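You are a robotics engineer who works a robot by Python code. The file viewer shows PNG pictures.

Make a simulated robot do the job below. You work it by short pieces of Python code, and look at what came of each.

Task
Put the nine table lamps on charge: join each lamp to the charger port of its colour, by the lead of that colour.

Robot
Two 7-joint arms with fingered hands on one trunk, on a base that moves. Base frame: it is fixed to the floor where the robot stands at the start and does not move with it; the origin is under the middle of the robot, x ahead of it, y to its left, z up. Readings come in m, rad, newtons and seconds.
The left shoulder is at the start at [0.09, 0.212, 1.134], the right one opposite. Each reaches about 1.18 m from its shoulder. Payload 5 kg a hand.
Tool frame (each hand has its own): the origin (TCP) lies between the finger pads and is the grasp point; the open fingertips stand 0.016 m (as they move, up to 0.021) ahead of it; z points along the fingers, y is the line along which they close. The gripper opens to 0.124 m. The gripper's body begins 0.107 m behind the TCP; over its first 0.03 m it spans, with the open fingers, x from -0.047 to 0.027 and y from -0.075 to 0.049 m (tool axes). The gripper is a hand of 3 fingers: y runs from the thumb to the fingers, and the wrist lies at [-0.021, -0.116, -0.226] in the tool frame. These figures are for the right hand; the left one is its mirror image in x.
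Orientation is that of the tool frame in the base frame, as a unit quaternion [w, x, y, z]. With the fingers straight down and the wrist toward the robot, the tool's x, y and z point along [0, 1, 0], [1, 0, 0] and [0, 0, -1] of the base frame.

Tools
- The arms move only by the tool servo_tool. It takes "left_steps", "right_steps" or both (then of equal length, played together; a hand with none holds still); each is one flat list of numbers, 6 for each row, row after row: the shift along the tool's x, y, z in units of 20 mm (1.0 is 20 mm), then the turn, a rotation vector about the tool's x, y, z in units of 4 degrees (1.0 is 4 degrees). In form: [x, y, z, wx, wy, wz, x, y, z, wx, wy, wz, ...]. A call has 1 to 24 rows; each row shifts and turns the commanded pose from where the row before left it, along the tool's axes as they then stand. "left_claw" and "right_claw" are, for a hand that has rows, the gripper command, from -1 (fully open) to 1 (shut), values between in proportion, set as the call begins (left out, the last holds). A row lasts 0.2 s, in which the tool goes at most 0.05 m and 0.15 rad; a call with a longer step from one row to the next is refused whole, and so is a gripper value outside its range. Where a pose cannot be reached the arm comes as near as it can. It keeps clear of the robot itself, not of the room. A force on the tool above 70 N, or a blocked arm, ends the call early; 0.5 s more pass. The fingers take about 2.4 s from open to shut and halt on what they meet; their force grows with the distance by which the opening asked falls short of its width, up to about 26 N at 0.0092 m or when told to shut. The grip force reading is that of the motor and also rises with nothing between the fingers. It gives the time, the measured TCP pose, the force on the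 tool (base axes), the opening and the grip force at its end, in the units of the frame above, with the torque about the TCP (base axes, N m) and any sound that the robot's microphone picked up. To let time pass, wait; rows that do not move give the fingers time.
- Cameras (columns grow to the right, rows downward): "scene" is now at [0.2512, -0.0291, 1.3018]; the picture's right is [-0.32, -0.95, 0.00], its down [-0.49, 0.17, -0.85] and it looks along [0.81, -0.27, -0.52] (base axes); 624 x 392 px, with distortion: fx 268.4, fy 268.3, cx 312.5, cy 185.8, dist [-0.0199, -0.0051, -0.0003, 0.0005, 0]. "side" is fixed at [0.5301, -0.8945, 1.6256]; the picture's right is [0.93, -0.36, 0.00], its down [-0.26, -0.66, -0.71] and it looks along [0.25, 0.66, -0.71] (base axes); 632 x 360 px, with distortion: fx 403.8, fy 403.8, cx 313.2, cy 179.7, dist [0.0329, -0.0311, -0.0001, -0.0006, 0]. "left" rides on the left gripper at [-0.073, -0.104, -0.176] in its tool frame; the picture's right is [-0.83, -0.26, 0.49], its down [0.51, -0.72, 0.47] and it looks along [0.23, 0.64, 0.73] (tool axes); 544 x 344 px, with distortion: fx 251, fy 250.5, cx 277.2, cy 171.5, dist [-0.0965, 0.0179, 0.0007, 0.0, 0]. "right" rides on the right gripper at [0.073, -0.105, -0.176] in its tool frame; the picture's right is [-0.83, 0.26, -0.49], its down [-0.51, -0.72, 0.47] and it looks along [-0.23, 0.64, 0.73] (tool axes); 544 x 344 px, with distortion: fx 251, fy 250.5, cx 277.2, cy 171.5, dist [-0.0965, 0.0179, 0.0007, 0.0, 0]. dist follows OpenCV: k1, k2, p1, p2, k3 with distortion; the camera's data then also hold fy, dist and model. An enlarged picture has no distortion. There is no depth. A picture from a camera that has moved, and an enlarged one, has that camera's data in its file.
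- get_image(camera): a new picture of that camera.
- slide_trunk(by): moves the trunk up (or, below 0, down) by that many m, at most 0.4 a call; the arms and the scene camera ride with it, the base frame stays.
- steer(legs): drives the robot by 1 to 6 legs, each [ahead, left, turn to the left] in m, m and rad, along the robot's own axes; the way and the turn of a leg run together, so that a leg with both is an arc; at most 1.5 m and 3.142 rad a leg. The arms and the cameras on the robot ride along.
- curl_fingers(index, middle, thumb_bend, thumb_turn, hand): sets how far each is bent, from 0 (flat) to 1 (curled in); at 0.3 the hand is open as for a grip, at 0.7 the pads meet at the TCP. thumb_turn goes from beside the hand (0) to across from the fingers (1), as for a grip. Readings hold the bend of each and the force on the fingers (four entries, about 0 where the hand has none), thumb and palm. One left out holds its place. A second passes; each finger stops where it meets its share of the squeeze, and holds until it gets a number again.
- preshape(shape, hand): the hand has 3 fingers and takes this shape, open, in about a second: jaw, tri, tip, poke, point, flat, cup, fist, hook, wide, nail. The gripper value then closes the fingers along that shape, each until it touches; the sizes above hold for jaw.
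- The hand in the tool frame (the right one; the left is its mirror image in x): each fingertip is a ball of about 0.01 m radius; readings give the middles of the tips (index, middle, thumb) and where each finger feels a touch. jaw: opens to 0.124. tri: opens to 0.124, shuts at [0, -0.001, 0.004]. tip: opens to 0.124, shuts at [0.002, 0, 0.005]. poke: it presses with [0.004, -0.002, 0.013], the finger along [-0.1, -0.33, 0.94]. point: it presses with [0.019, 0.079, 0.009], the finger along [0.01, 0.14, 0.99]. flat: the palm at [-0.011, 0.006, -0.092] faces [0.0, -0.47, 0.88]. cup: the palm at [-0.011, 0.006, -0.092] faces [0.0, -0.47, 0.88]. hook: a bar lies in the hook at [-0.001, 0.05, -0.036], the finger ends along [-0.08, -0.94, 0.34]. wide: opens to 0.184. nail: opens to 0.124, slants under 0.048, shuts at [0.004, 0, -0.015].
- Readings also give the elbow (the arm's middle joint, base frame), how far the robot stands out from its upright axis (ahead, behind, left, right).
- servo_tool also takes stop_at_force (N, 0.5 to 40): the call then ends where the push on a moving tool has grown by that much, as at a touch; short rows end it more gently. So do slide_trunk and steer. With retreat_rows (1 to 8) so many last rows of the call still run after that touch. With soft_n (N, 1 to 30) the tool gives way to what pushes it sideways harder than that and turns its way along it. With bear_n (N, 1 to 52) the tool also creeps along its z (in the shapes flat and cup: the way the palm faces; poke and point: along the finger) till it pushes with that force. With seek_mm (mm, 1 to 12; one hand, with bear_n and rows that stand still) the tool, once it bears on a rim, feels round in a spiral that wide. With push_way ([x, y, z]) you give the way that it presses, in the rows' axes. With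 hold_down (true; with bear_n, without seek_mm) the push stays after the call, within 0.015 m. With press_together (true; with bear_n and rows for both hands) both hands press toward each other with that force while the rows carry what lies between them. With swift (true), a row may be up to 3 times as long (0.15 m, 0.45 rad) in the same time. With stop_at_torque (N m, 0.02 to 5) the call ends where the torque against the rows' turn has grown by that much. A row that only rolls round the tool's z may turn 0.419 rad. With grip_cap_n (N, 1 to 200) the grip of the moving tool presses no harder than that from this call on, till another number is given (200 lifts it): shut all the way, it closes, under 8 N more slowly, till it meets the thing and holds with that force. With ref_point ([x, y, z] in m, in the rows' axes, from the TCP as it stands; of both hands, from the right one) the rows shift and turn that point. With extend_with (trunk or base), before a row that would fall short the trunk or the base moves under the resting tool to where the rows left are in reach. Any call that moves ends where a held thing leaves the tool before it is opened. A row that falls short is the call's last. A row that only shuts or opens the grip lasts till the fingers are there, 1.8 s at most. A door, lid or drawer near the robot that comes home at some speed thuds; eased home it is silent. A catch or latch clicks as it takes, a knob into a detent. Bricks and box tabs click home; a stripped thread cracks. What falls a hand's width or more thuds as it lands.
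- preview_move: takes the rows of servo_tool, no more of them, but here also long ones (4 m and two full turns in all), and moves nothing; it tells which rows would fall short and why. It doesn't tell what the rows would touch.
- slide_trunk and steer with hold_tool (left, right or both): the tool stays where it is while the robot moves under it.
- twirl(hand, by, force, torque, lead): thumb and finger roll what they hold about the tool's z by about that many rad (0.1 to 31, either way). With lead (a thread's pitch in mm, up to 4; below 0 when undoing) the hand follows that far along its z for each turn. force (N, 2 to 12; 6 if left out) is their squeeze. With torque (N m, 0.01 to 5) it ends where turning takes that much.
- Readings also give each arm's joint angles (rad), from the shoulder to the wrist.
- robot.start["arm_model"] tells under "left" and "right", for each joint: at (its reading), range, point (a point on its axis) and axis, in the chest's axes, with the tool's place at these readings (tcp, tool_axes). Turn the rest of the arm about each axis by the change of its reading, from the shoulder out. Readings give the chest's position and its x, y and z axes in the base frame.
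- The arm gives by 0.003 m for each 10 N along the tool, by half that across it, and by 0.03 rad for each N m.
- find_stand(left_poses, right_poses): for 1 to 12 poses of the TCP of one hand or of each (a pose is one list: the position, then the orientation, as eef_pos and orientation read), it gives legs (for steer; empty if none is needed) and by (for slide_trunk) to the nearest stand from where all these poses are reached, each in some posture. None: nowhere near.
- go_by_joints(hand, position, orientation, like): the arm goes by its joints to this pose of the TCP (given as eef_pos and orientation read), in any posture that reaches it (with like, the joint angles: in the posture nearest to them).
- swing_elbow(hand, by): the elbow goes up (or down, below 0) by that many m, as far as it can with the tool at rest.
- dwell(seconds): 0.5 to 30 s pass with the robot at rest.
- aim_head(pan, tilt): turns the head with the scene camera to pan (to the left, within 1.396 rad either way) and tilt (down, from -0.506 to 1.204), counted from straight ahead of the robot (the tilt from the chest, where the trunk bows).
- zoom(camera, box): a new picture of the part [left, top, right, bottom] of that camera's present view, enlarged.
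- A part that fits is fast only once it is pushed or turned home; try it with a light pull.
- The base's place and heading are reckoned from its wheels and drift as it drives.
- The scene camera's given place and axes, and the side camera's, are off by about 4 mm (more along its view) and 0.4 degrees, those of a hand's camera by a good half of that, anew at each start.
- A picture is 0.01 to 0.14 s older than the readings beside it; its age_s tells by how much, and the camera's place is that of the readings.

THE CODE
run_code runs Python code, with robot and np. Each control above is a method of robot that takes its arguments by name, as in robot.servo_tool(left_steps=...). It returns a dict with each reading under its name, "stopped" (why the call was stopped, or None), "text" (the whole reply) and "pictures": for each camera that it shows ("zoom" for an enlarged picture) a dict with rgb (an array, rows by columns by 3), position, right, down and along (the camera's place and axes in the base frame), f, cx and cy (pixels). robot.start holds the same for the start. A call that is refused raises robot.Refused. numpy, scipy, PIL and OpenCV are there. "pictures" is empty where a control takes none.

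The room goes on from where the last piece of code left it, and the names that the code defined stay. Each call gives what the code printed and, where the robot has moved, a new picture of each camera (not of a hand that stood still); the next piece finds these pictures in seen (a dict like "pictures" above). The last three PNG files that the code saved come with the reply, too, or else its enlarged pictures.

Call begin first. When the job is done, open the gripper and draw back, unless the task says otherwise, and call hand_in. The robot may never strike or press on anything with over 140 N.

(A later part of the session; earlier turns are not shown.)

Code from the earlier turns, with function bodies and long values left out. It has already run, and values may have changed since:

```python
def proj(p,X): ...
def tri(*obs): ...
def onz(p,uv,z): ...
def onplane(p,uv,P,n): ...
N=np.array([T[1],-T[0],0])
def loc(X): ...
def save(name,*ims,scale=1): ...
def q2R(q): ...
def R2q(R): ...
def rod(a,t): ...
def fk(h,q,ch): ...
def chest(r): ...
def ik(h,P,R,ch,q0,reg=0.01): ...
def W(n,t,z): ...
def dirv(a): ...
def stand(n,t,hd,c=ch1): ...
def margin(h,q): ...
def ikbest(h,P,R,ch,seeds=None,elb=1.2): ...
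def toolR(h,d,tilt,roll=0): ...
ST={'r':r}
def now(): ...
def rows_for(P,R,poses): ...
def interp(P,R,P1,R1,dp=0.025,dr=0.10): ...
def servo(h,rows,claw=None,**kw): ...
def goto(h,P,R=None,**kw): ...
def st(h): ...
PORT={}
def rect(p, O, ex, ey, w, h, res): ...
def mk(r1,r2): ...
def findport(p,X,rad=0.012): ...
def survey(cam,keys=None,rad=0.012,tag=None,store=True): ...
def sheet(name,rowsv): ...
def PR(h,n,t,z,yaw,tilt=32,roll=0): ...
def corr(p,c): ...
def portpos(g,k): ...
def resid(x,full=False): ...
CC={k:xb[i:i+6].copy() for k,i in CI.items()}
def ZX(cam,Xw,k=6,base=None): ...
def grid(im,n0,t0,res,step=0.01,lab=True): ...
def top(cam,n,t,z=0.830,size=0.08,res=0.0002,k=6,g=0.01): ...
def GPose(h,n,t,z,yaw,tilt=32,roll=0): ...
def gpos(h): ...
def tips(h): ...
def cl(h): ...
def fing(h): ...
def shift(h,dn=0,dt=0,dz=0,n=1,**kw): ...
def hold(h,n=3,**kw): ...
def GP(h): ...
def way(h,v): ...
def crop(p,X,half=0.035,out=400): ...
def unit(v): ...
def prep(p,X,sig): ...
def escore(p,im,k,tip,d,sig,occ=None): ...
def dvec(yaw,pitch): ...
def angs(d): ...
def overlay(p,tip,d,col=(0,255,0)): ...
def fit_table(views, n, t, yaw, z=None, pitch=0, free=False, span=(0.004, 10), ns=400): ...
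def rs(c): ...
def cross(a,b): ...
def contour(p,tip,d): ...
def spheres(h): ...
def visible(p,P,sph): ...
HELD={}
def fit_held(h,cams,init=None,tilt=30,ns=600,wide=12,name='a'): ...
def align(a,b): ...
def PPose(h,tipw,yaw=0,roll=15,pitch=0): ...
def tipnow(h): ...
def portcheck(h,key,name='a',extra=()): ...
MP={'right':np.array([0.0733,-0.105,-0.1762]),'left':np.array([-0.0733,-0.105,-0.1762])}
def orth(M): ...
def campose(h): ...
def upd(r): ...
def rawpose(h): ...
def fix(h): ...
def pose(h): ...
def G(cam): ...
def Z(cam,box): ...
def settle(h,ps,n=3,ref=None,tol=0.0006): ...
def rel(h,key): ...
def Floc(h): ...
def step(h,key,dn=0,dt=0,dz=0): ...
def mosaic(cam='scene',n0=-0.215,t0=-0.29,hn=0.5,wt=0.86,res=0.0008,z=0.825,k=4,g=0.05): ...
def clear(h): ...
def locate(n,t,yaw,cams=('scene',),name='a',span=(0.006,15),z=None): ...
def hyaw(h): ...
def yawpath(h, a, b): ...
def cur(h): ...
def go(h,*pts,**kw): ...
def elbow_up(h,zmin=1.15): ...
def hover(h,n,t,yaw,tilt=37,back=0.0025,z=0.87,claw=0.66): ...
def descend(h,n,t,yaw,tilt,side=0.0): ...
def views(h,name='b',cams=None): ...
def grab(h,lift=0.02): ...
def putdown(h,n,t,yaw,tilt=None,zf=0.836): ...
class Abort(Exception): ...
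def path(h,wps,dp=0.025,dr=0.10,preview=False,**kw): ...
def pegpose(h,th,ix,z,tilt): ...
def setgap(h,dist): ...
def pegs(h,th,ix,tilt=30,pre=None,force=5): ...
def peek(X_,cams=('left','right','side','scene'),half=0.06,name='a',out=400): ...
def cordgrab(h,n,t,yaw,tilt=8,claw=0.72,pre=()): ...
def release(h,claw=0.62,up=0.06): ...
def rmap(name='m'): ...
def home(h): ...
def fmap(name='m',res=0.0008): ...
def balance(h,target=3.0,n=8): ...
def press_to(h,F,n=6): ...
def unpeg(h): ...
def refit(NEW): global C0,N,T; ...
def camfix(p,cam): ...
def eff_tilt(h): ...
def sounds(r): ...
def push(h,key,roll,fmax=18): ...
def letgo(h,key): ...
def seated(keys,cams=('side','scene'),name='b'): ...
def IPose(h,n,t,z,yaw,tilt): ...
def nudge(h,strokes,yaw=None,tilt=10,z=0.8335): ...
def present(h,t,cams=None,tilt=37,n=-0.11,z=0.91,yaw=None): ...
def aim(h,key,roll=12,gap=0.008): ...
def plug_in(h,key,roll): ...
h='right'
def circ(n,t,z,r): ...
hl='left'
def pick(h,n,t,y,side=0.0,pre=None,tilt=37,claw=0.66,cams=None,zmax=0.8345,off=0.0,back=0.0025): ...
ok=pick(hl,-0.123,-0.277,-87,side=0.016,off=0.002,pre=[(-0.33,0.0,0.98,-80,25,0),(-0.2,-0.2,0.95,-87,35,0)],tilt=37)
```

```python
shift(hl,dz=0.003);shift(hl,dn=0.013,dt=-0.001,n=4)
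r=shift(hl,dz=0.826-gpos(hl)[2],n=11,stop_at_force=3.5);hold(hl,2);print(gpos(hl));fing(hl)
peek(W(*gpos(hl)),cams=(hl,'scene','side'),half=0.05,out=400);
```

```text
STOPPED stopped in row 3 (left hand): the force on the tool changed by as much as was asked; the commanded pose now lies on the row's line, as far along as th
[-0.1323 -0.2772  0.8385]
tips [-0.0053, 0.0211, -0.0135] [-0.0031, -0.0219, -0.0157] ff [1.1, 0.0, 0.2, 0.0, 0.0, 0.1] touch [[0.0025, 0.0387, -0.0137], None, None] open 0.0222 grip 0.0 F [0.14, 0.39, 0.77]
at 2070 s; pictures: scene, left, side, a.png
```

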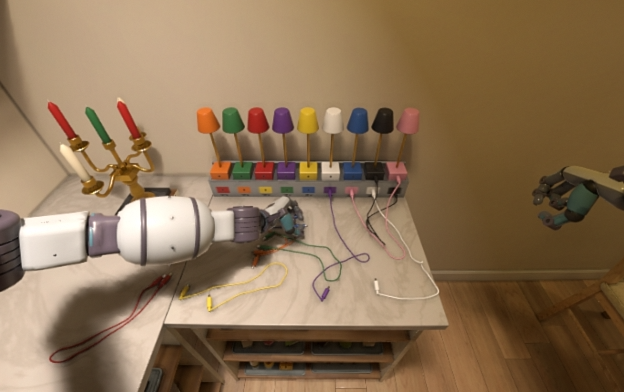

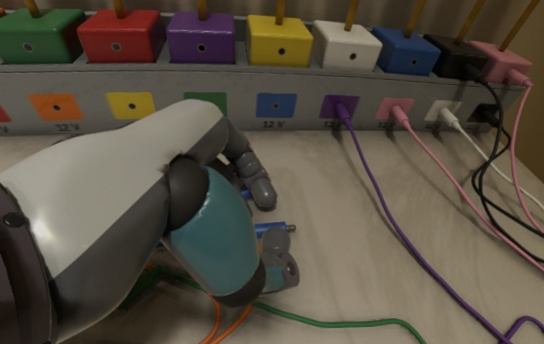

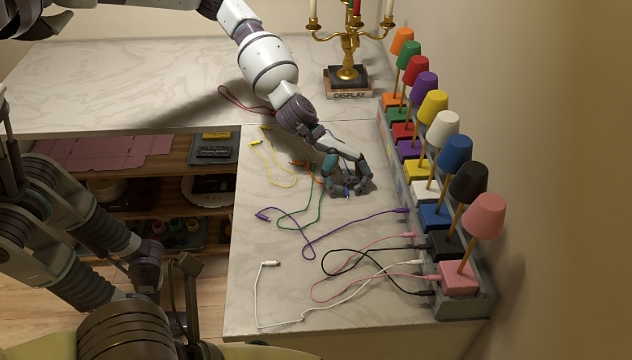

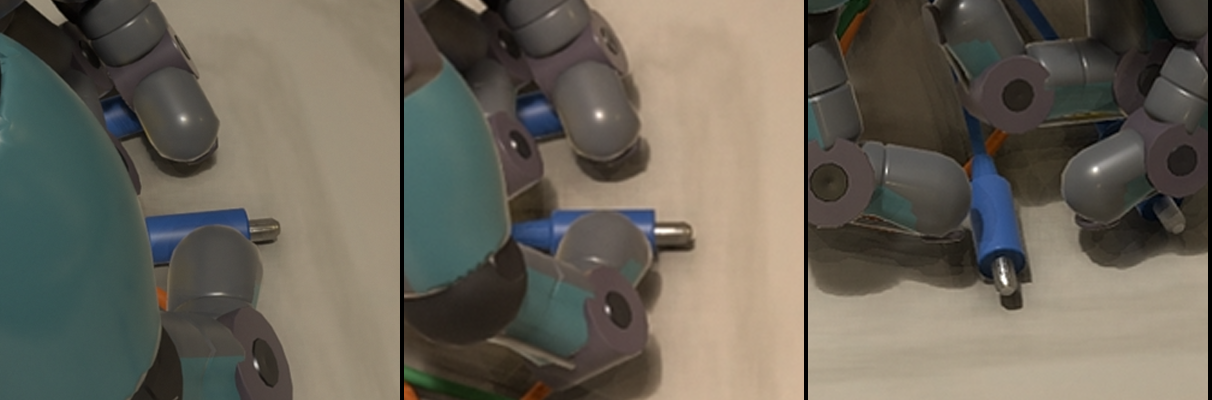

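```python
shift(hl,dz=0.012,n=3)
go(hl,(-0.1415,-0.310,0.85,-86,37,0),dp=0.006)
r=shift(hl,dz=0.826-gpos(hl)[2],n=18,stop_at_force=3.5);hold(hl,2);print(gpos(hl));shift(hl,dz=0.001)
ims=peek(W(*gpos(hl)),cams=(hl,'scene','side'),half=0.05,out=400);
n,t,y=locate(-0.14,-0.278,-86,cams=('left',),name='b')
```

```text
STOPPED stopped in row 14 (left hand): the force on the tool changed by as much as was asked; the commanded pose now lies on the row's line, as far along as t
[-0.1419 -0.3079  0.8358]
plug middle [-0.1323 -0.2831] yaw -83.7 score 11
at 2077 s; pictures: scene, left, side, a.png, b.png
```

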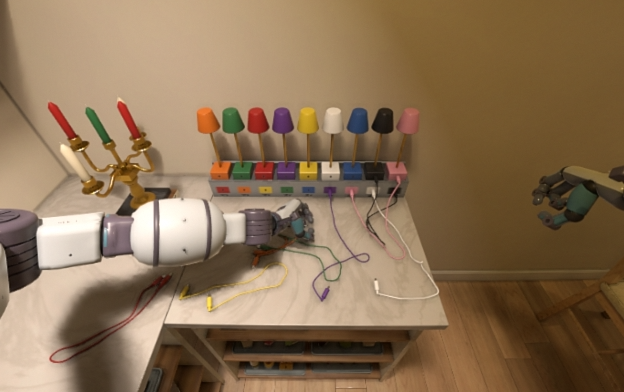

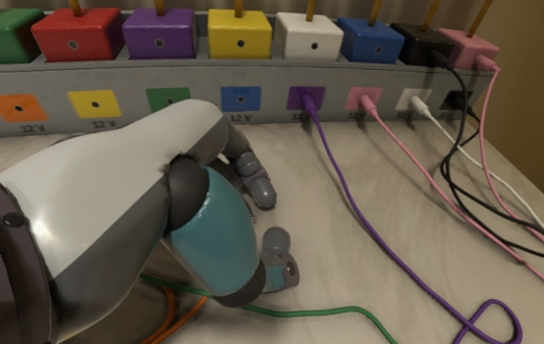

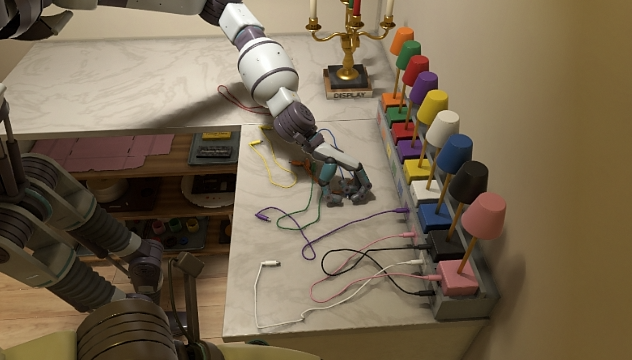

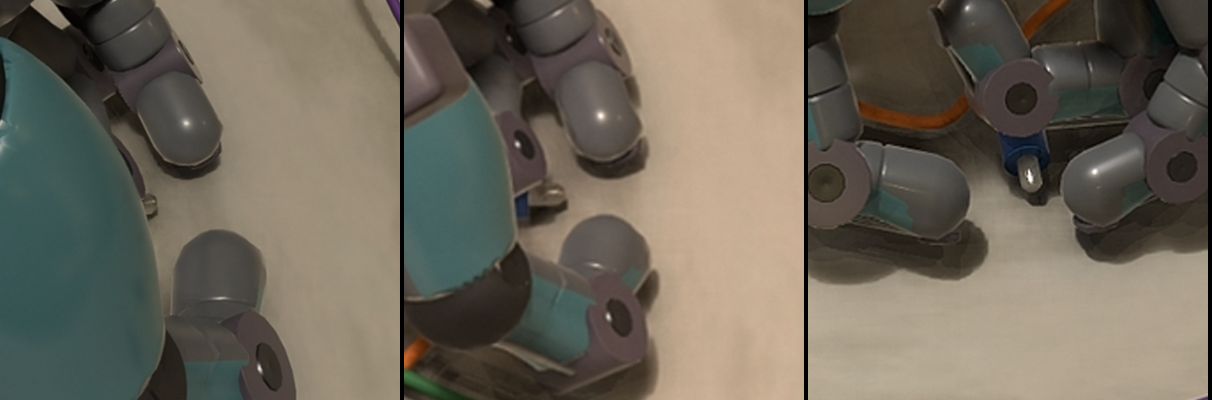

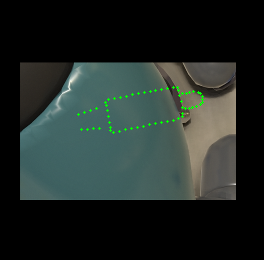

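```python
shift(hl,dz=0.025,n=4)
go(hl,(-0.139,-0.308,0.86,-86,12,0),dp=0.006,dr=0.06);elbow_up(hl);print(cl(hl))
n,t,y=locate(-0.139,-0.277,-86,cams=('side',),name='c')
X=W(n,t,0)+dirv(y)*0.028;a,b,_=loc(X)
z=descend(hl,a,b,y,12);shift(hl,dz=0.001)
path(hl,[GPose(hl,*loc(W(n,t,0)-dirv(y)*0.002)[:2],z+0.001,y,12)],dp=0.003,stop_at_force=4)
shift(hl,dz=-0.004,n=4,stop_at_force=3);hold(hl,2);print(gpos(hl));fing(hl)
peek(W(*gpos(hl)),cams=(hl,'scene','side'),half=0.05,out=400);
```

```text
{'table': 0.145, 'lamps': 0.176, 'candles': 0.149, 'shelf': 0.332}
plug middle [-0.135  -0.2757] yaw -88.1 score 47
STOPPED stopped in row 17 (left hand): the force on the tool changed by as much as was asked; the commanded pose now lies on the row's line, as far along as t
down at [-0.1357 -0.3036  0.8298]
tips [-0.0056, 0.0193, -0.0157] [-0.0024, -0.02, -0.0176] ff [0.0, 0.0, 0.0, 0.0, 0.6, 0.0] touch [None, None, [0.002, -0.0125, -0.006]] open 0.0197 grip 0.1 F [-0.06, 0.23, 0.02]
STOPPED stopped in row 4 (left hand): the force on the tool changed by as much as was asked; the commanded pose now lies on the row's line, as far along as th
[-0.1366 -0.2749  0.8311]
tips [-0.0056, 0.0193, -0.0157] [-0.0029, -0.0221, -0.0159] ff [0.0, 0.0, 0.0, 0.0, 1.0, 0.0] touch [None, None, [0.0022, -0.014, -0.0062]] open 0.021 grip 0.0 F [0.7, 0.04, 1.33]
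at 2093 s; pictures: scene, left, side, c.png, a.png
```

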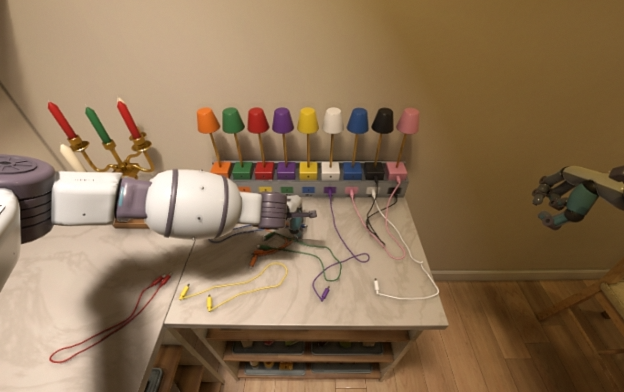

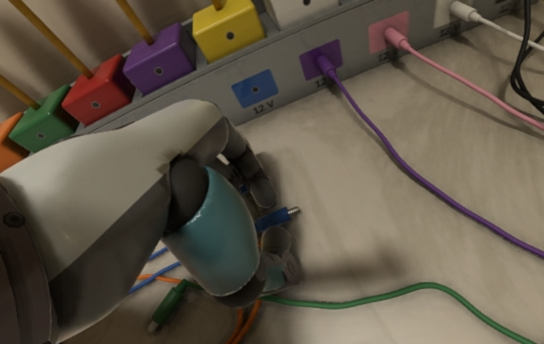

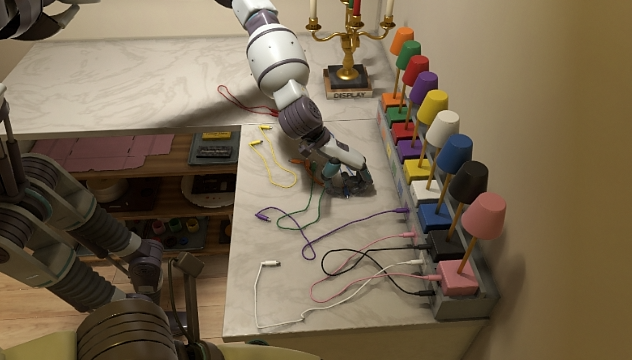

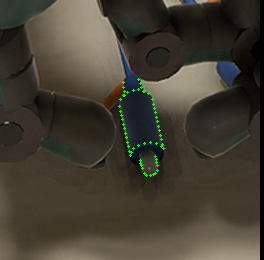

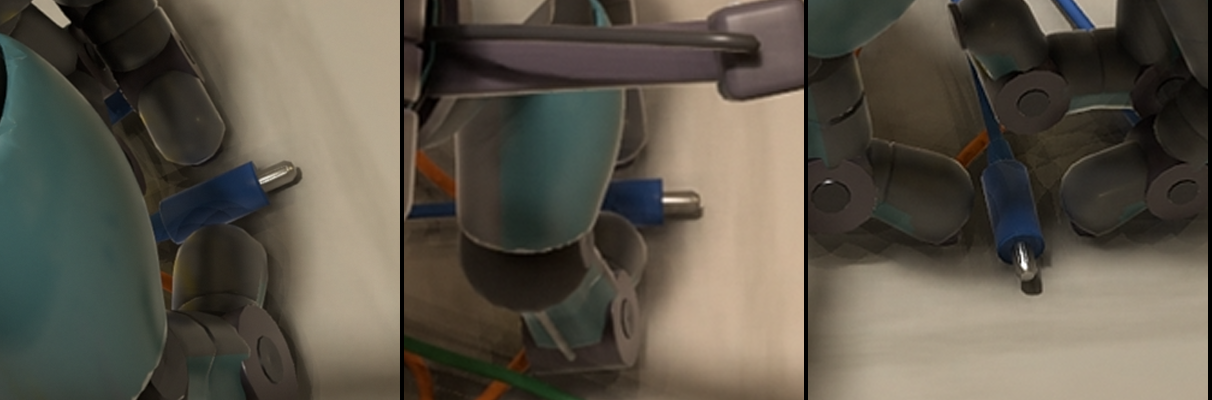

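```python
ok=grab(hl,0.035);print(ok)
for y in (-200,-185,15):
    c=cur(hl);print(y,path(hl,yawpath(hl,c,(-0.27,-0.285,0.86,y,12,0)),preview=True)[:300])
peek(W(*gpos(hl)),cams=(hl,'scene','side'),half=0.07,out=400);
```

```text
tips [-0.0059, 0.0102, -0.0133] [-0.003, -0.014, -0.0158] ff [23.4, 0.0, 0.1, 0.0, 22.2, 0.1] touch [[-0.0043, 0.0041, -0.0102], None, [-0.0042, -0.0068, -0.0106]] open 0.0017 grip 25.6 F [-0.34, 0.09, -0.22]
True
-200 every row is in reach
left fingertips at the last pose, as now bent (base frame): [[0.745, -0.211, 0.861], [0.776, -0.219, 0.912], [0.762, -0.194, 0.862]]
-185 every row is in reach
left fingertips at the last pose, as now bent (base frame): [[0.747, -0.213, 0.86], [0.779, -0.213, 0.912], [0.759, -0.192, 0.862]]
15 every row is in reach
left fingertips at the last pose, as now bent (base frame): [[0.756, -0.193, 0.86], [0.726, -0.205, 0.912], [0.751, -0.217, 0.862]]
at 2101 s; pictures: scene, left, side, a.png
```

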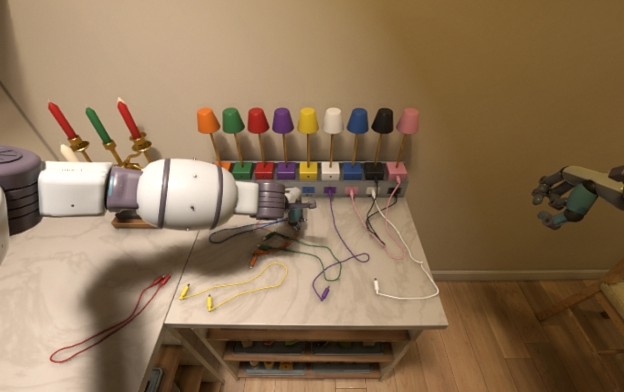

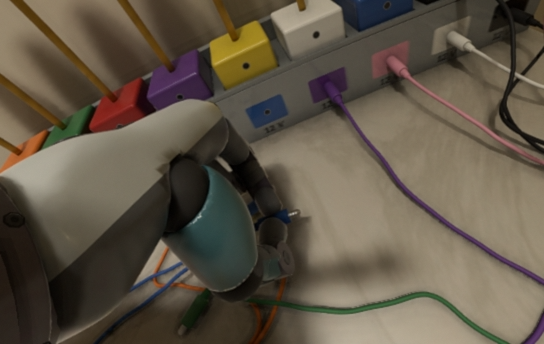

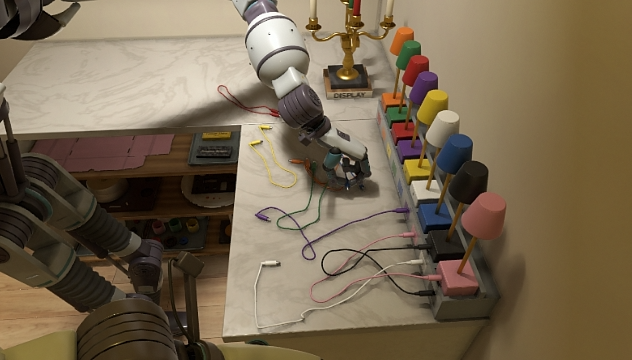

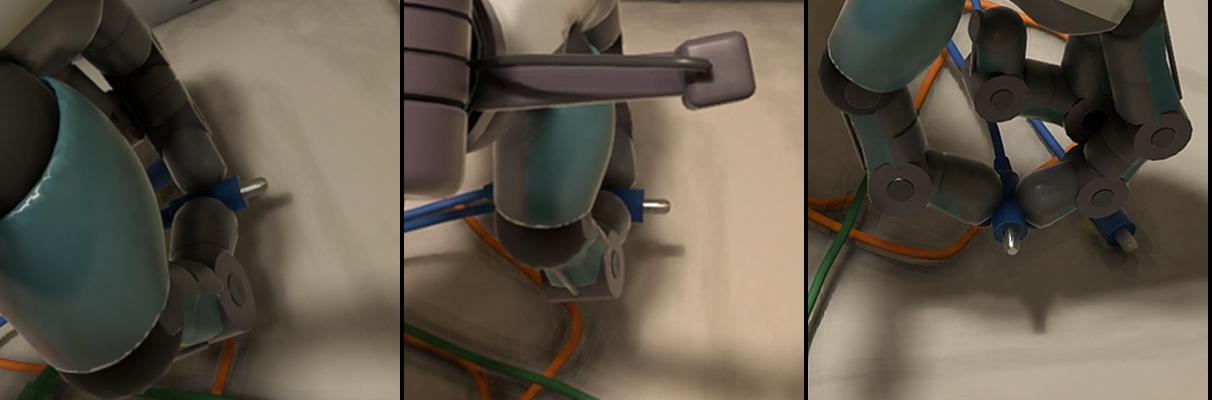

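```python
go(hl,(-0.2,-0.285,0.875,-130,12,0),(-0.28,-0.285,0.875,-198,12,0),dp=0.008,dr=0.07);st(hl);print(cl(hl))
putdown(hl,-0.28,-0.285,-198,12,zf=0.833)
go(hl,(-0.27,-0.22,0.96,-150,15,0),(-0.28,-0.1,0.98,-100,20,0));home(hl);fmap()
```

```text
left tcp [-0.2814 -0.2868  0.8599] q [ 1.17  0.59 -1.2   1.62  1.69 -1.36 -0.97] elb [-0.47  0.14  1.1 ] F [0.1, -0.4, -0.1] open 0.0017 ff 26.2 chest z 1.3484
{'table': 0.16, 'lamps': 0.109, 'candles': 0.162, 'shelf': 0.421}
put [-0.2793 -0.2857  0.8316] []
at 2128 s; pictures: scene, left, side, m.png
```

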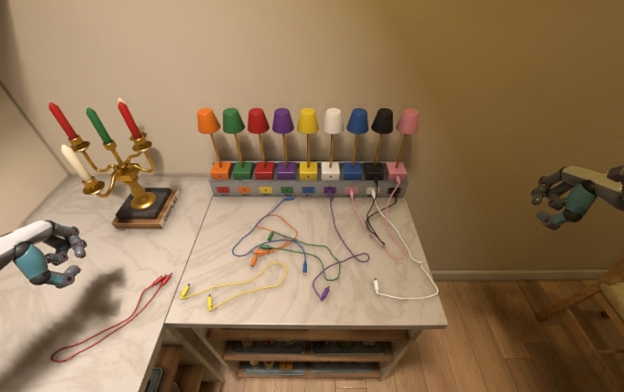

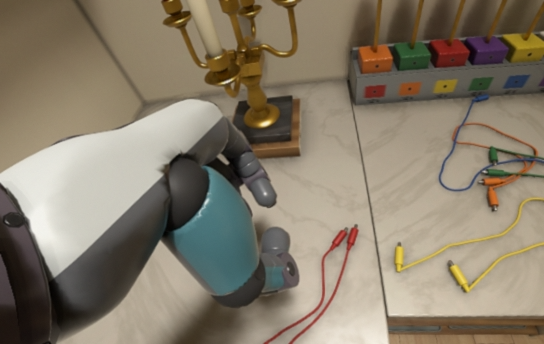

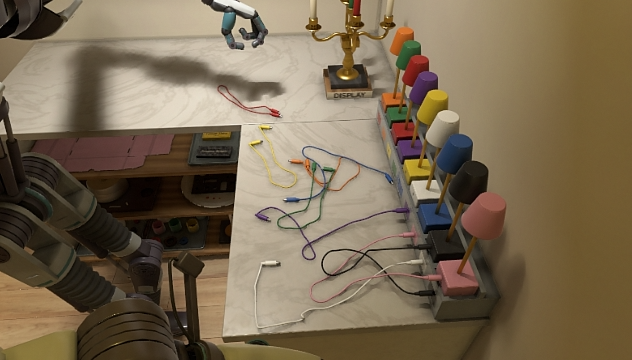

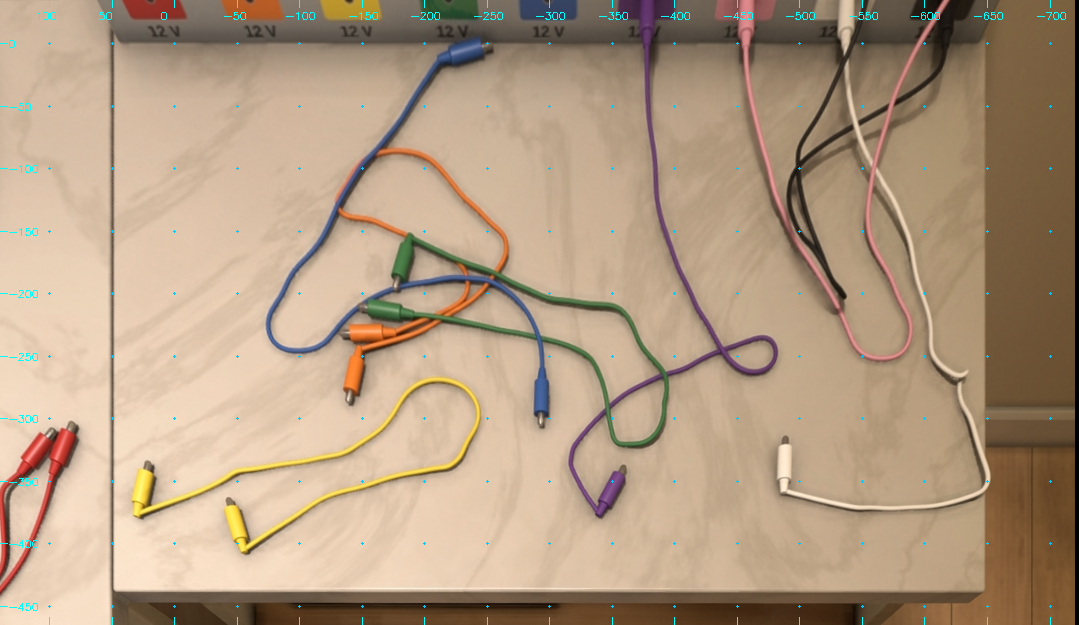

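```python
h='right'
if ST['r']['right_elbow'][2]>1.25: upd(robot.swing_elbow(hand='right',by=-0.1))
ok=pick(h,-0.284,-0.294,180,pre=[(-0.28,-0.58,1.0,110,25,0),(-0.29,-0.36,0.97,170,35,0)],tilt=39);print(ok)
```

```text
plug middle [-0.2852 -0.2939] yaw 180.4 score 46
right tcp [-0.288  -0.2922  0.8521] q [ 1.54  0.48 -1.84  1.37  2.39 -1.1  -0.84] elb [-0.38 -0.72  1.21] F [-0.3, 0.0, 0.7] open 0.0217 ff 0.1 chest z 1.3478
{'table': 0.109, 'lamps': 0.059, 'candles': 0.45, 'shelf': 0.908}
STOPPED stopped in row 16 (right hand): the force on the tool changed by as much as was asked; the commanded pose now lies on the row's line, as far along as 
down at [-0.2831 -0.2949  0.831 ]
tips [0.0048, 0.0209, -0.0158] [0.003, -0.0209, -0.017] ff [0.0, 0.0, 0.1, 0.1, 2.2, 0.0] touch [None, None, [-0.0036, -0.0229, -0.0071]] open 0.0221 grip 0.1 F [-1.0, -0.14, 2.43]
tips [0.0063, 0.0096, -0.0147] [0.0027, -0.0158, -0.0157] ff [10.3, 0.0, 0.0, 0.0, 10.1, 0.0] touch [[0.0026, 0.0026, -0.0074], None, [0.004, -0.0082, -0.0086]] open 0.0026 grip 11.8 F [-0.16, -0.02, -0.03]
True
at 2155 s; pictures: scene, right, side, a.png, b.png
```

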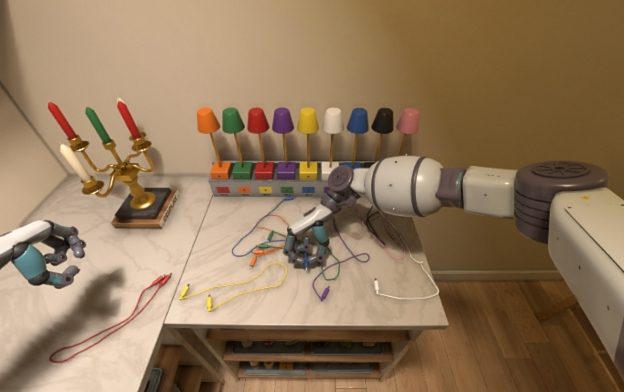

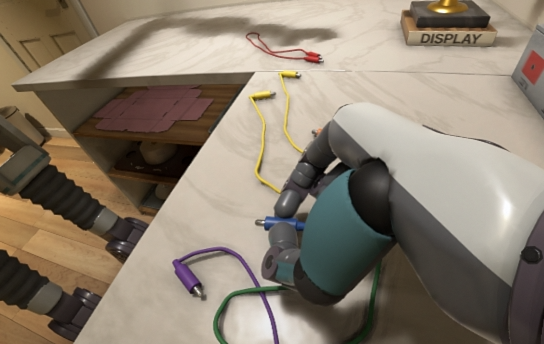

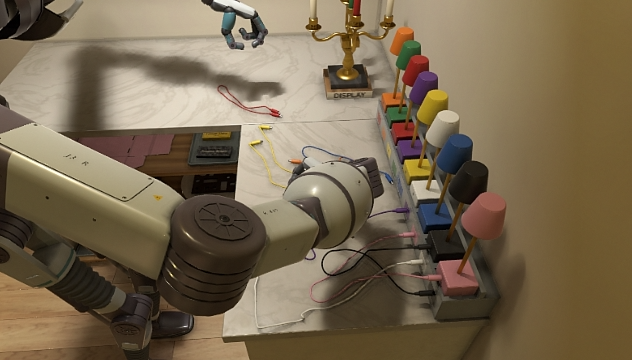

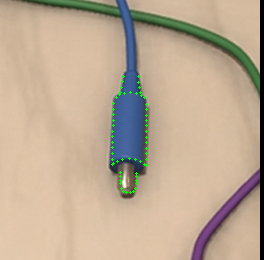

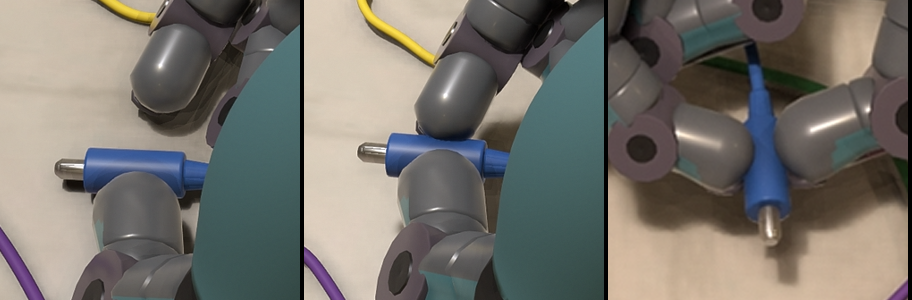

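```python
go(h,(-0.30,-0.27,0.95,170,39,0),(-0.30,-0.22,1.08,155,39,0),dp=0.01,dr=0.06,stop_at_force=3);hold(h,2)
ims=peek(W(-0.2,-0.2,0.9),cams=('scene','left'),half=0.2,out=450,name=None)
go(h,(-0.25,-0.22,1.10,80,39,0),dp=0.01,dr=0.06);hold(h,3);print(cl(h))
ims+=peek(W(-0.2,-0.2,0.9),cams=('left',),half=0.2,out=450,name=None);save('a',*ims)
```

```text
{'table': 0.156, 'lamps': 0.309, 'candles': 0.433, 'shelf': 0.718}
at 2174 s; pictures: scene, right, side, a.png
```

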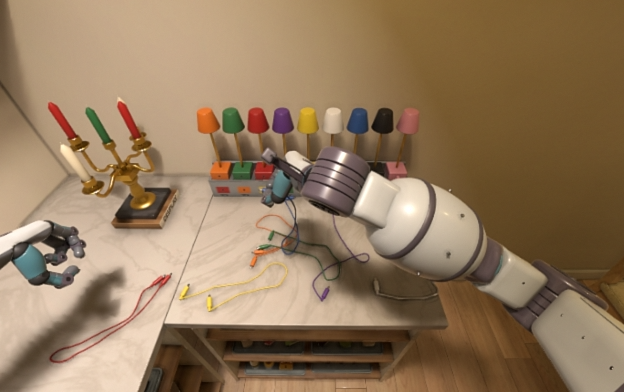

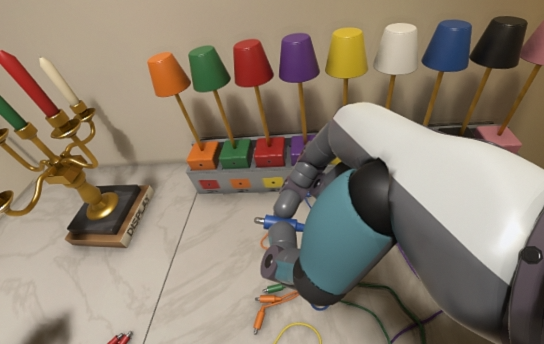

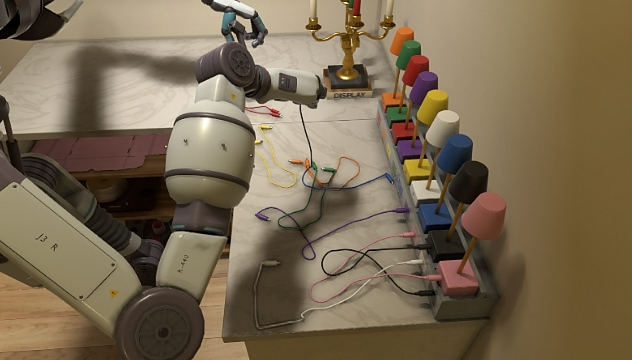

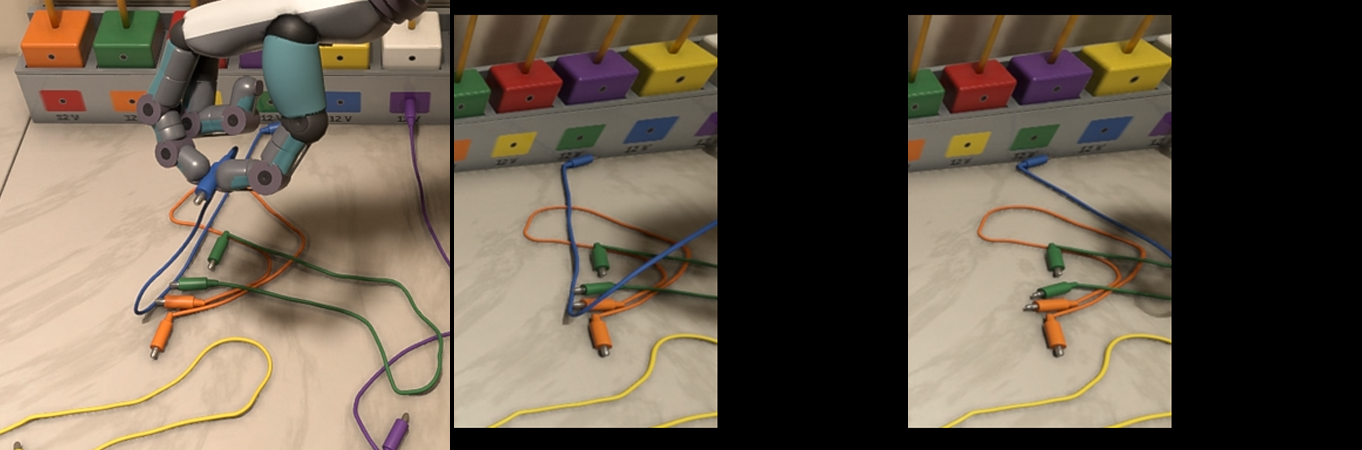

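```python
go(h,(-0.27,-0.30,1.15,75,39,0),(-0.27,-0.42,1.15,60,39,0),dp=0.008,dr=0.06,stop_at_force=3);hold(h,3);st(h)
peek(W(-0.2,-0.36,0.9),cams=('scene','side'),half=0.2,out=520);
```

```text
right tcp [-0.2661 -0.4159  1.137 ] q [ 0.93  0.85 -0.7   2.49  0.5  -1.59  1.87] elb [-0.57 -0.87  1.1 ] F [-0.3, -0.2, -0.1] open 0.0018 ff 11.7 chest z 1.3485
at 2185 s; pictures: scene, right, side, a.png
```

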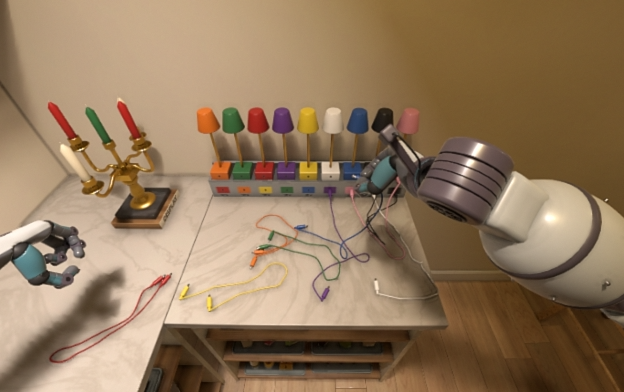

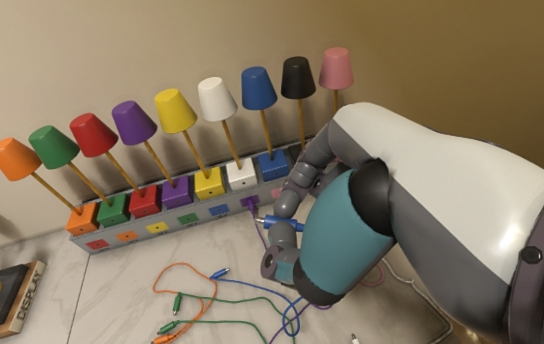

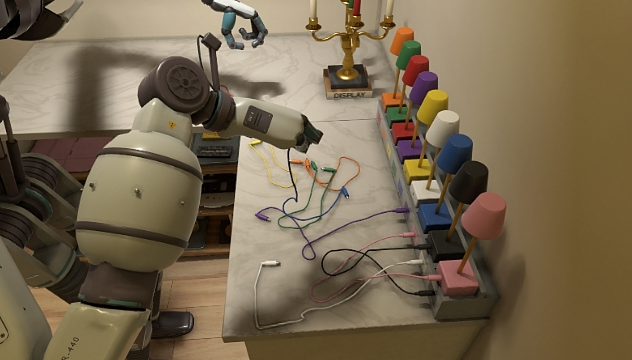

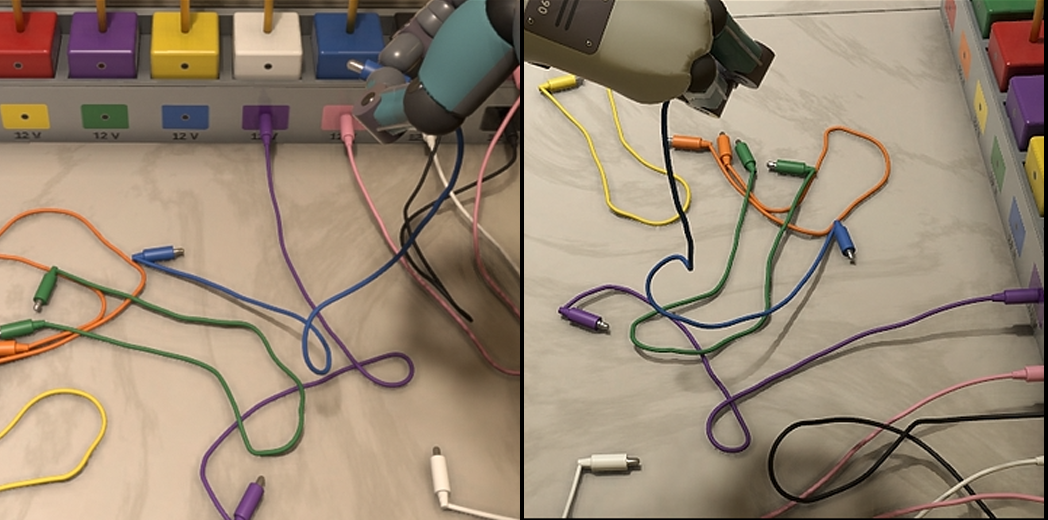

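```python
go(h,(-0.17,-0.45,1.08,30,39,0),dp=0.008,dr=0.06,stop_at_force=3)
present(h,float(loc(PORT['L6'])[1]),tilt=39,n=-0.11,z=0.945,cams=[h,'side'])
peek(W(-0.2,-0.38,0.87),cams=('scene','side'),half=0.2,out=520);
```

```text
held: along 26.9 mm, off 1.1 -0.2 mm, yaw -2.9, droop -10.4 deg; tip [-0.0867 -0.4439  0.9492] [10.9 15.2] 76.3
eff tilt 23.7
at 2197 s; pictures: scene, right, side, c.png, a.png
```

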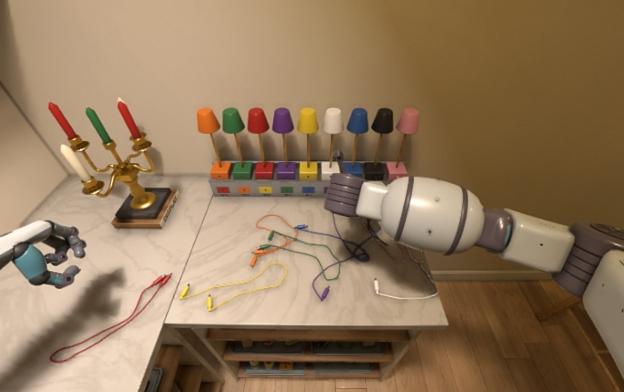

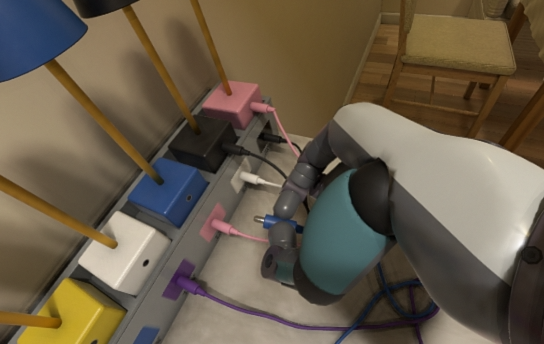

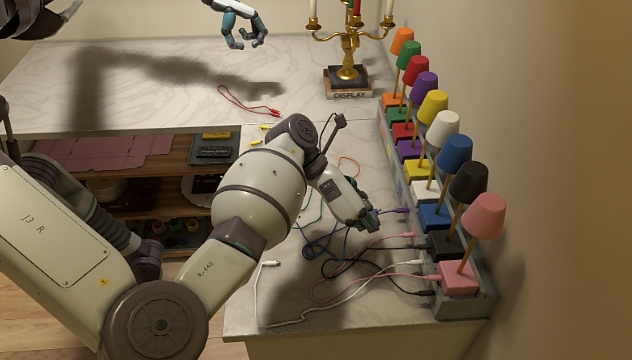

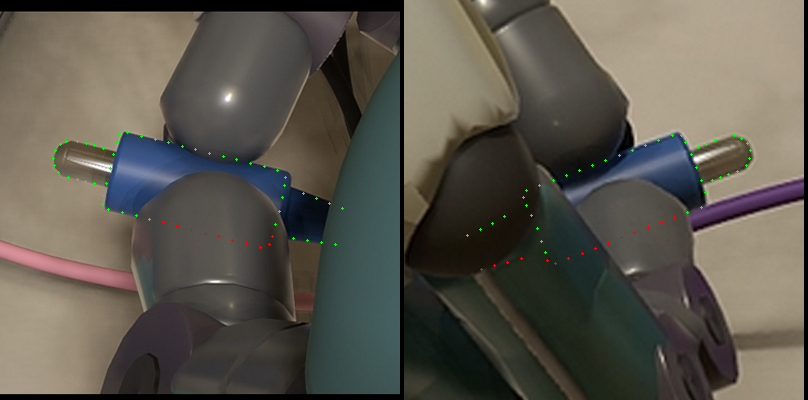

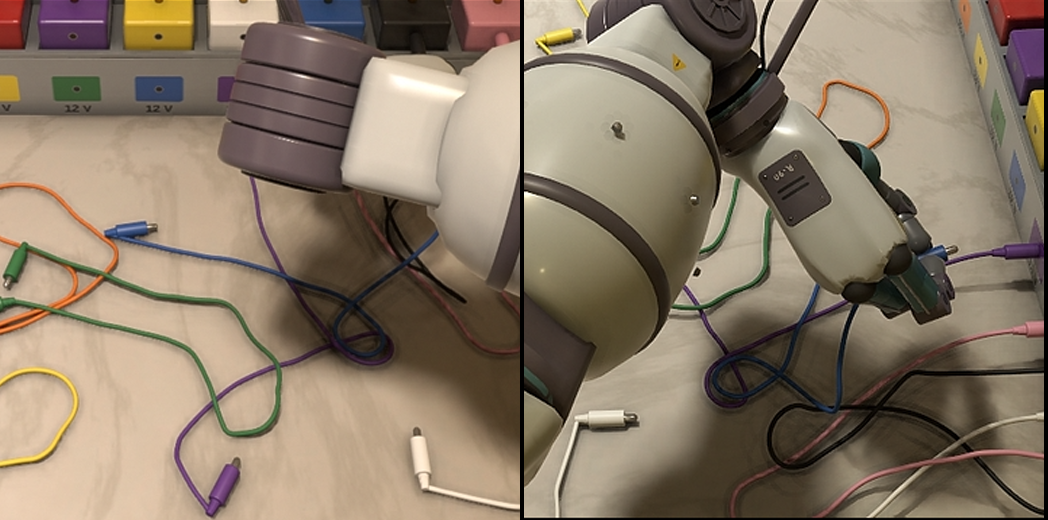

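```python
def lean(h,deg):
    tt,dt=HELD[h];sg=1 if h=='right' else -1
    HELD[h]=(tt,rod(np.array([0,1.,0]),-sg*np.radians(deg))@dt);print('eff',round(eff_tilt(h),1))
lean(h,3.3)
ok=aim(h,'L6',20);print(ok)
P,R=pose(h);peek(P+R@MP[h],cams=('side','scene'),half=0.09,name='b',out=400);
```

```text
eff 27.0
held: along 26.1 mm, off 1.2 -0.2 mm, yaw -4.1, droop -5.3 deg; tip [-0.0015 -0.4508  0.9188] [-0.6  5.6] 40.0
seen shift in hand (mm) [-0. -0. -0.]
tilt 27.0 cam [-0.0353 -0.4151  1.1208] rel [-8.4 -0.3  0.1]
right tcp [-0.0247 -0.4497  0.906 ] q [ 1.28  0.53 -1.23  1.55  0.61 -1.68  2.75] elb [-0.42 -0.74  1.13] F [0.6, -0.9, -0.2] open 0.0008 ff 11.7 chest z 1.3485
{'table': 0.207, 'lamps': 0.015, 'candles': 0.454, 'shelf': 0.855}
True
at 2203 s; pictures: scene, right, side, a.png, b.png
```

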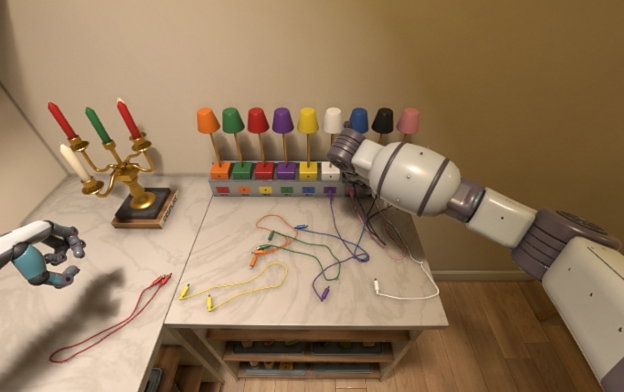

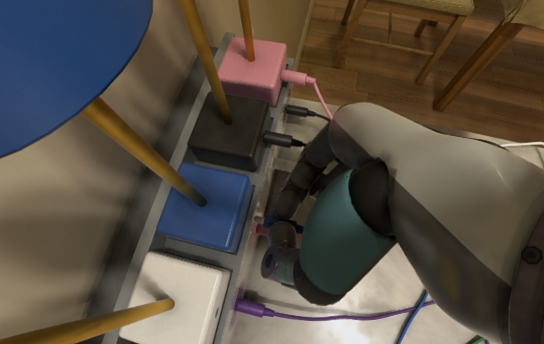

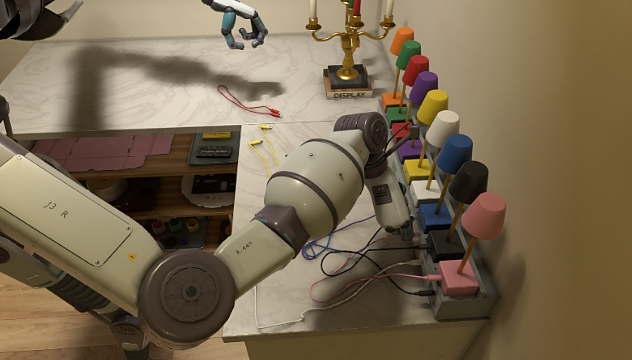

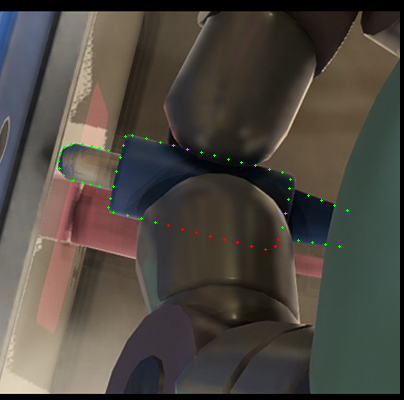

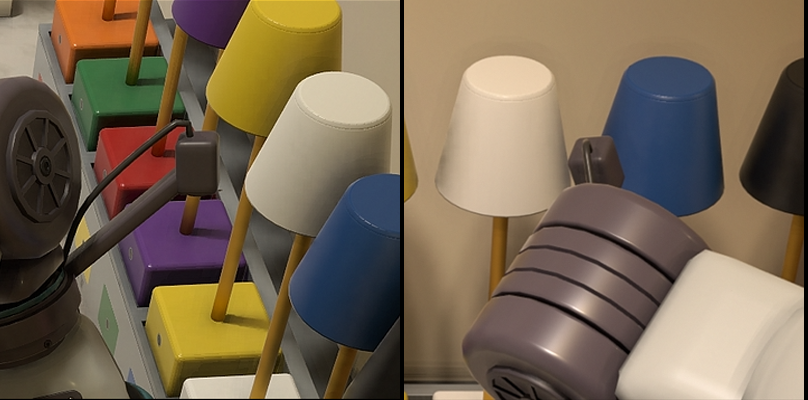

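```python
lean(h,-2.5)
ps=PPose(h,PORT['L6']-0.008*N,0,20);path(h,[ps],dp=0.003,dr=0.02)
ok=push(h,'L6',20)
if ok: letgo(h,'L6');home(h);seated(['L6','L7']);fmap()
```

```text
eff 24.5
[-0.1  0.5 -0.4] F[-0.2  0.4 -0.4] 
[-0.1 -0.2  0. ] F[ 0.   0.  -0.1] 
[ 0.2 -0.4  0.2] F[-0.3 -0.  -0.1] 
[2.6 0.4 0.2] F[-1.4 -0.4 -1. ] 
[ 3.2 -0.1  0.6] F[-1.1  0.2 -0.4] 
[7.  0.1 0.9] F[-1.6  0.7 -0.1] 
[6.5 0.7 0.4] F[-1.9  0.7  0.2] 
[8.3 0.8 0.4] F[-2.9  0.3  0.1] 
[ 9.1 -0.1 -0. ] F[-2.8  0.2  0.2] 
[9.5 0.8 0.3] F[-7.5  0.3 -0.6] 
[9.5 0.7 0.2] F[-7.2  0.1 -0. ] 
[11.6  1.1  1.2] F[-5.6  0.3 -0.3] 
[12.8  0.5  1. ] F[-6.7 -0.4 -0.6] heard: snap
[13.7 -0.1  1.1] F[-6.4 -0.3 -0.4] 
[13.7 -0.3  1.2] F[-3.2 -0.3  0.3] 
[13.6 -0.5  1.4] F[-1.4 -0.5 -0.5] 
[12.1  0.1  0.1] F[ 0.9 -0.1  0.2] 
[12.1 -0.2 -0. ] F[-0.7 -0.4 -0.3] 
[11.8 -0.4  0.4] F[ 1.3 -1.4 -0.5] 
held a pull of 1.3 N
[11.7  1.   1.3] F[-0.2  0.1  0.4] 
let go []
at 2243 s; pictures: scene, right, side, b.png, m.png
```

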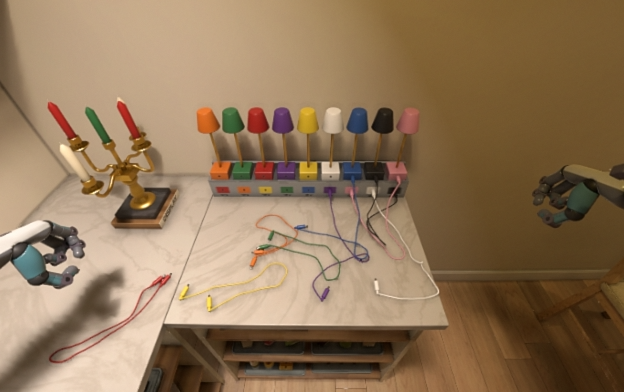

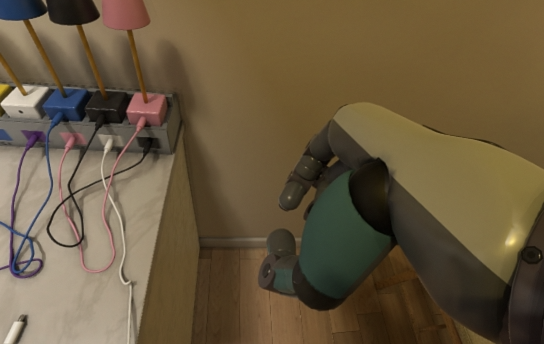

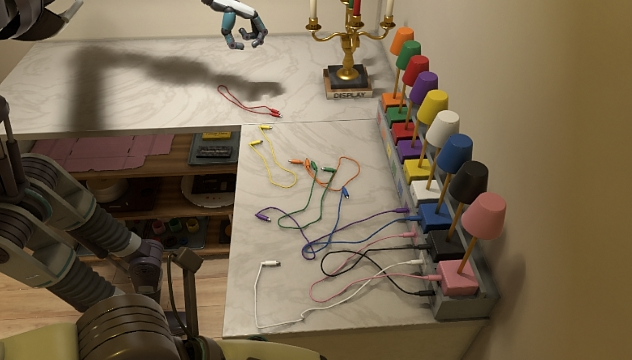

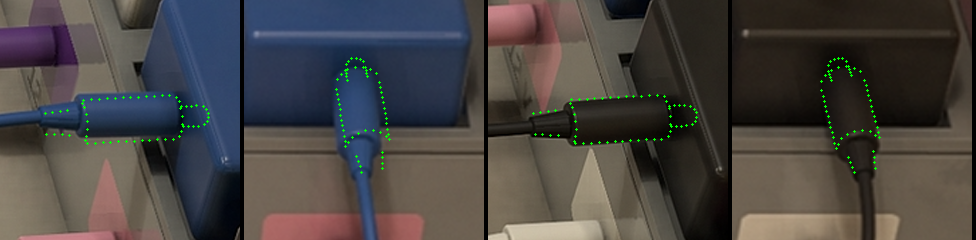

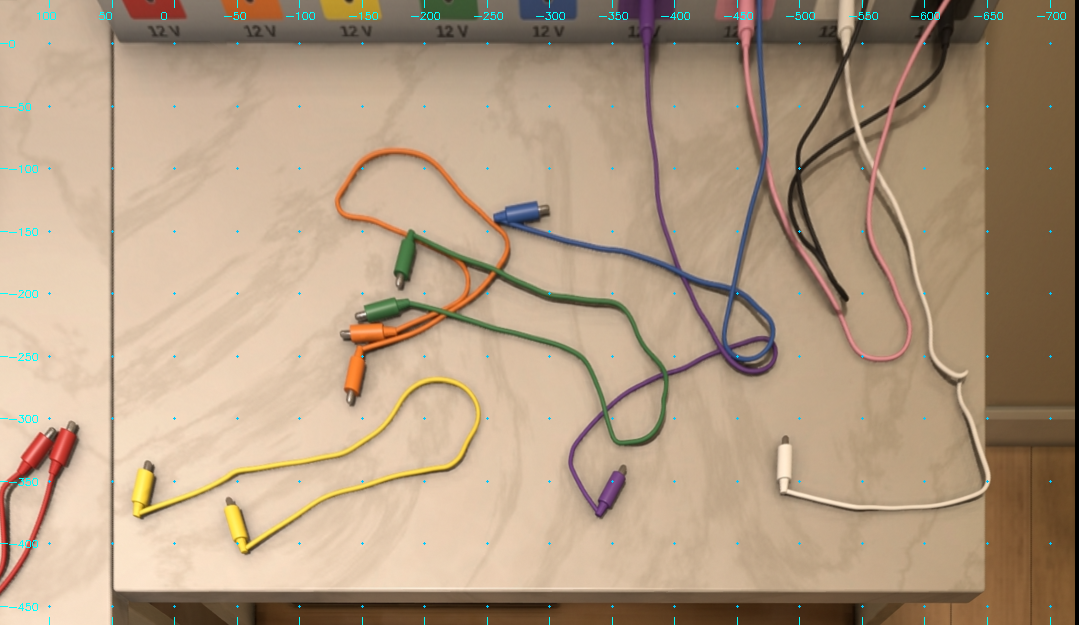

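```python
n,t,y=locate(-0.136,-0.279,-84,name='c')
tail=W(n,t,0)-dirv(y)*0.022
def arc(c,r,a0,a1,k=6): return [tuple(loc(c+dirv(a)*r)[:2]) for a in np.linspace(a0,a1,k)]
s=[tuple(loc(tail+dirv(y-8)*0.062)[:2])]+arc(tail,0.043,y-10,y+20,3)+arc(tail,0.038,y+35,y+95,5)
print(np.round(s,3))
upd(robot.preshape(shape='poke',hand=h))
go(h,(-0.26,-0.55,1.0,80,12,0),(-0.17,-0.34,0.96,90,10,0))
nudge(h,[s]);go(h,(-0.2,-0.42,0.97,80,15,0));peek(W(-0.13,-0.27,0.828),cams=('scene',),half=0.08,out=480);
```

```text
plug middle [-0.1383 -0.278 ] yaw -79.2 score 48
[[-0.139 -0.318]
 [-0.142 -0.299]
 [-0.131 -0.298]
 [-0.12  -0.293]
 [-0.115 -0.283]
 [-0.109 -0.275]
 [-0.106 -0.266]
 [-0.104 -0.256]
 [-0.106 -0.246]]
stroke at z 0.8306 end [-0.1031 -0.2467  0.8321] [ 1.5 -0.3  2.2]
at 2272 s; pictures: scene, right, side, c.png, a.png
```

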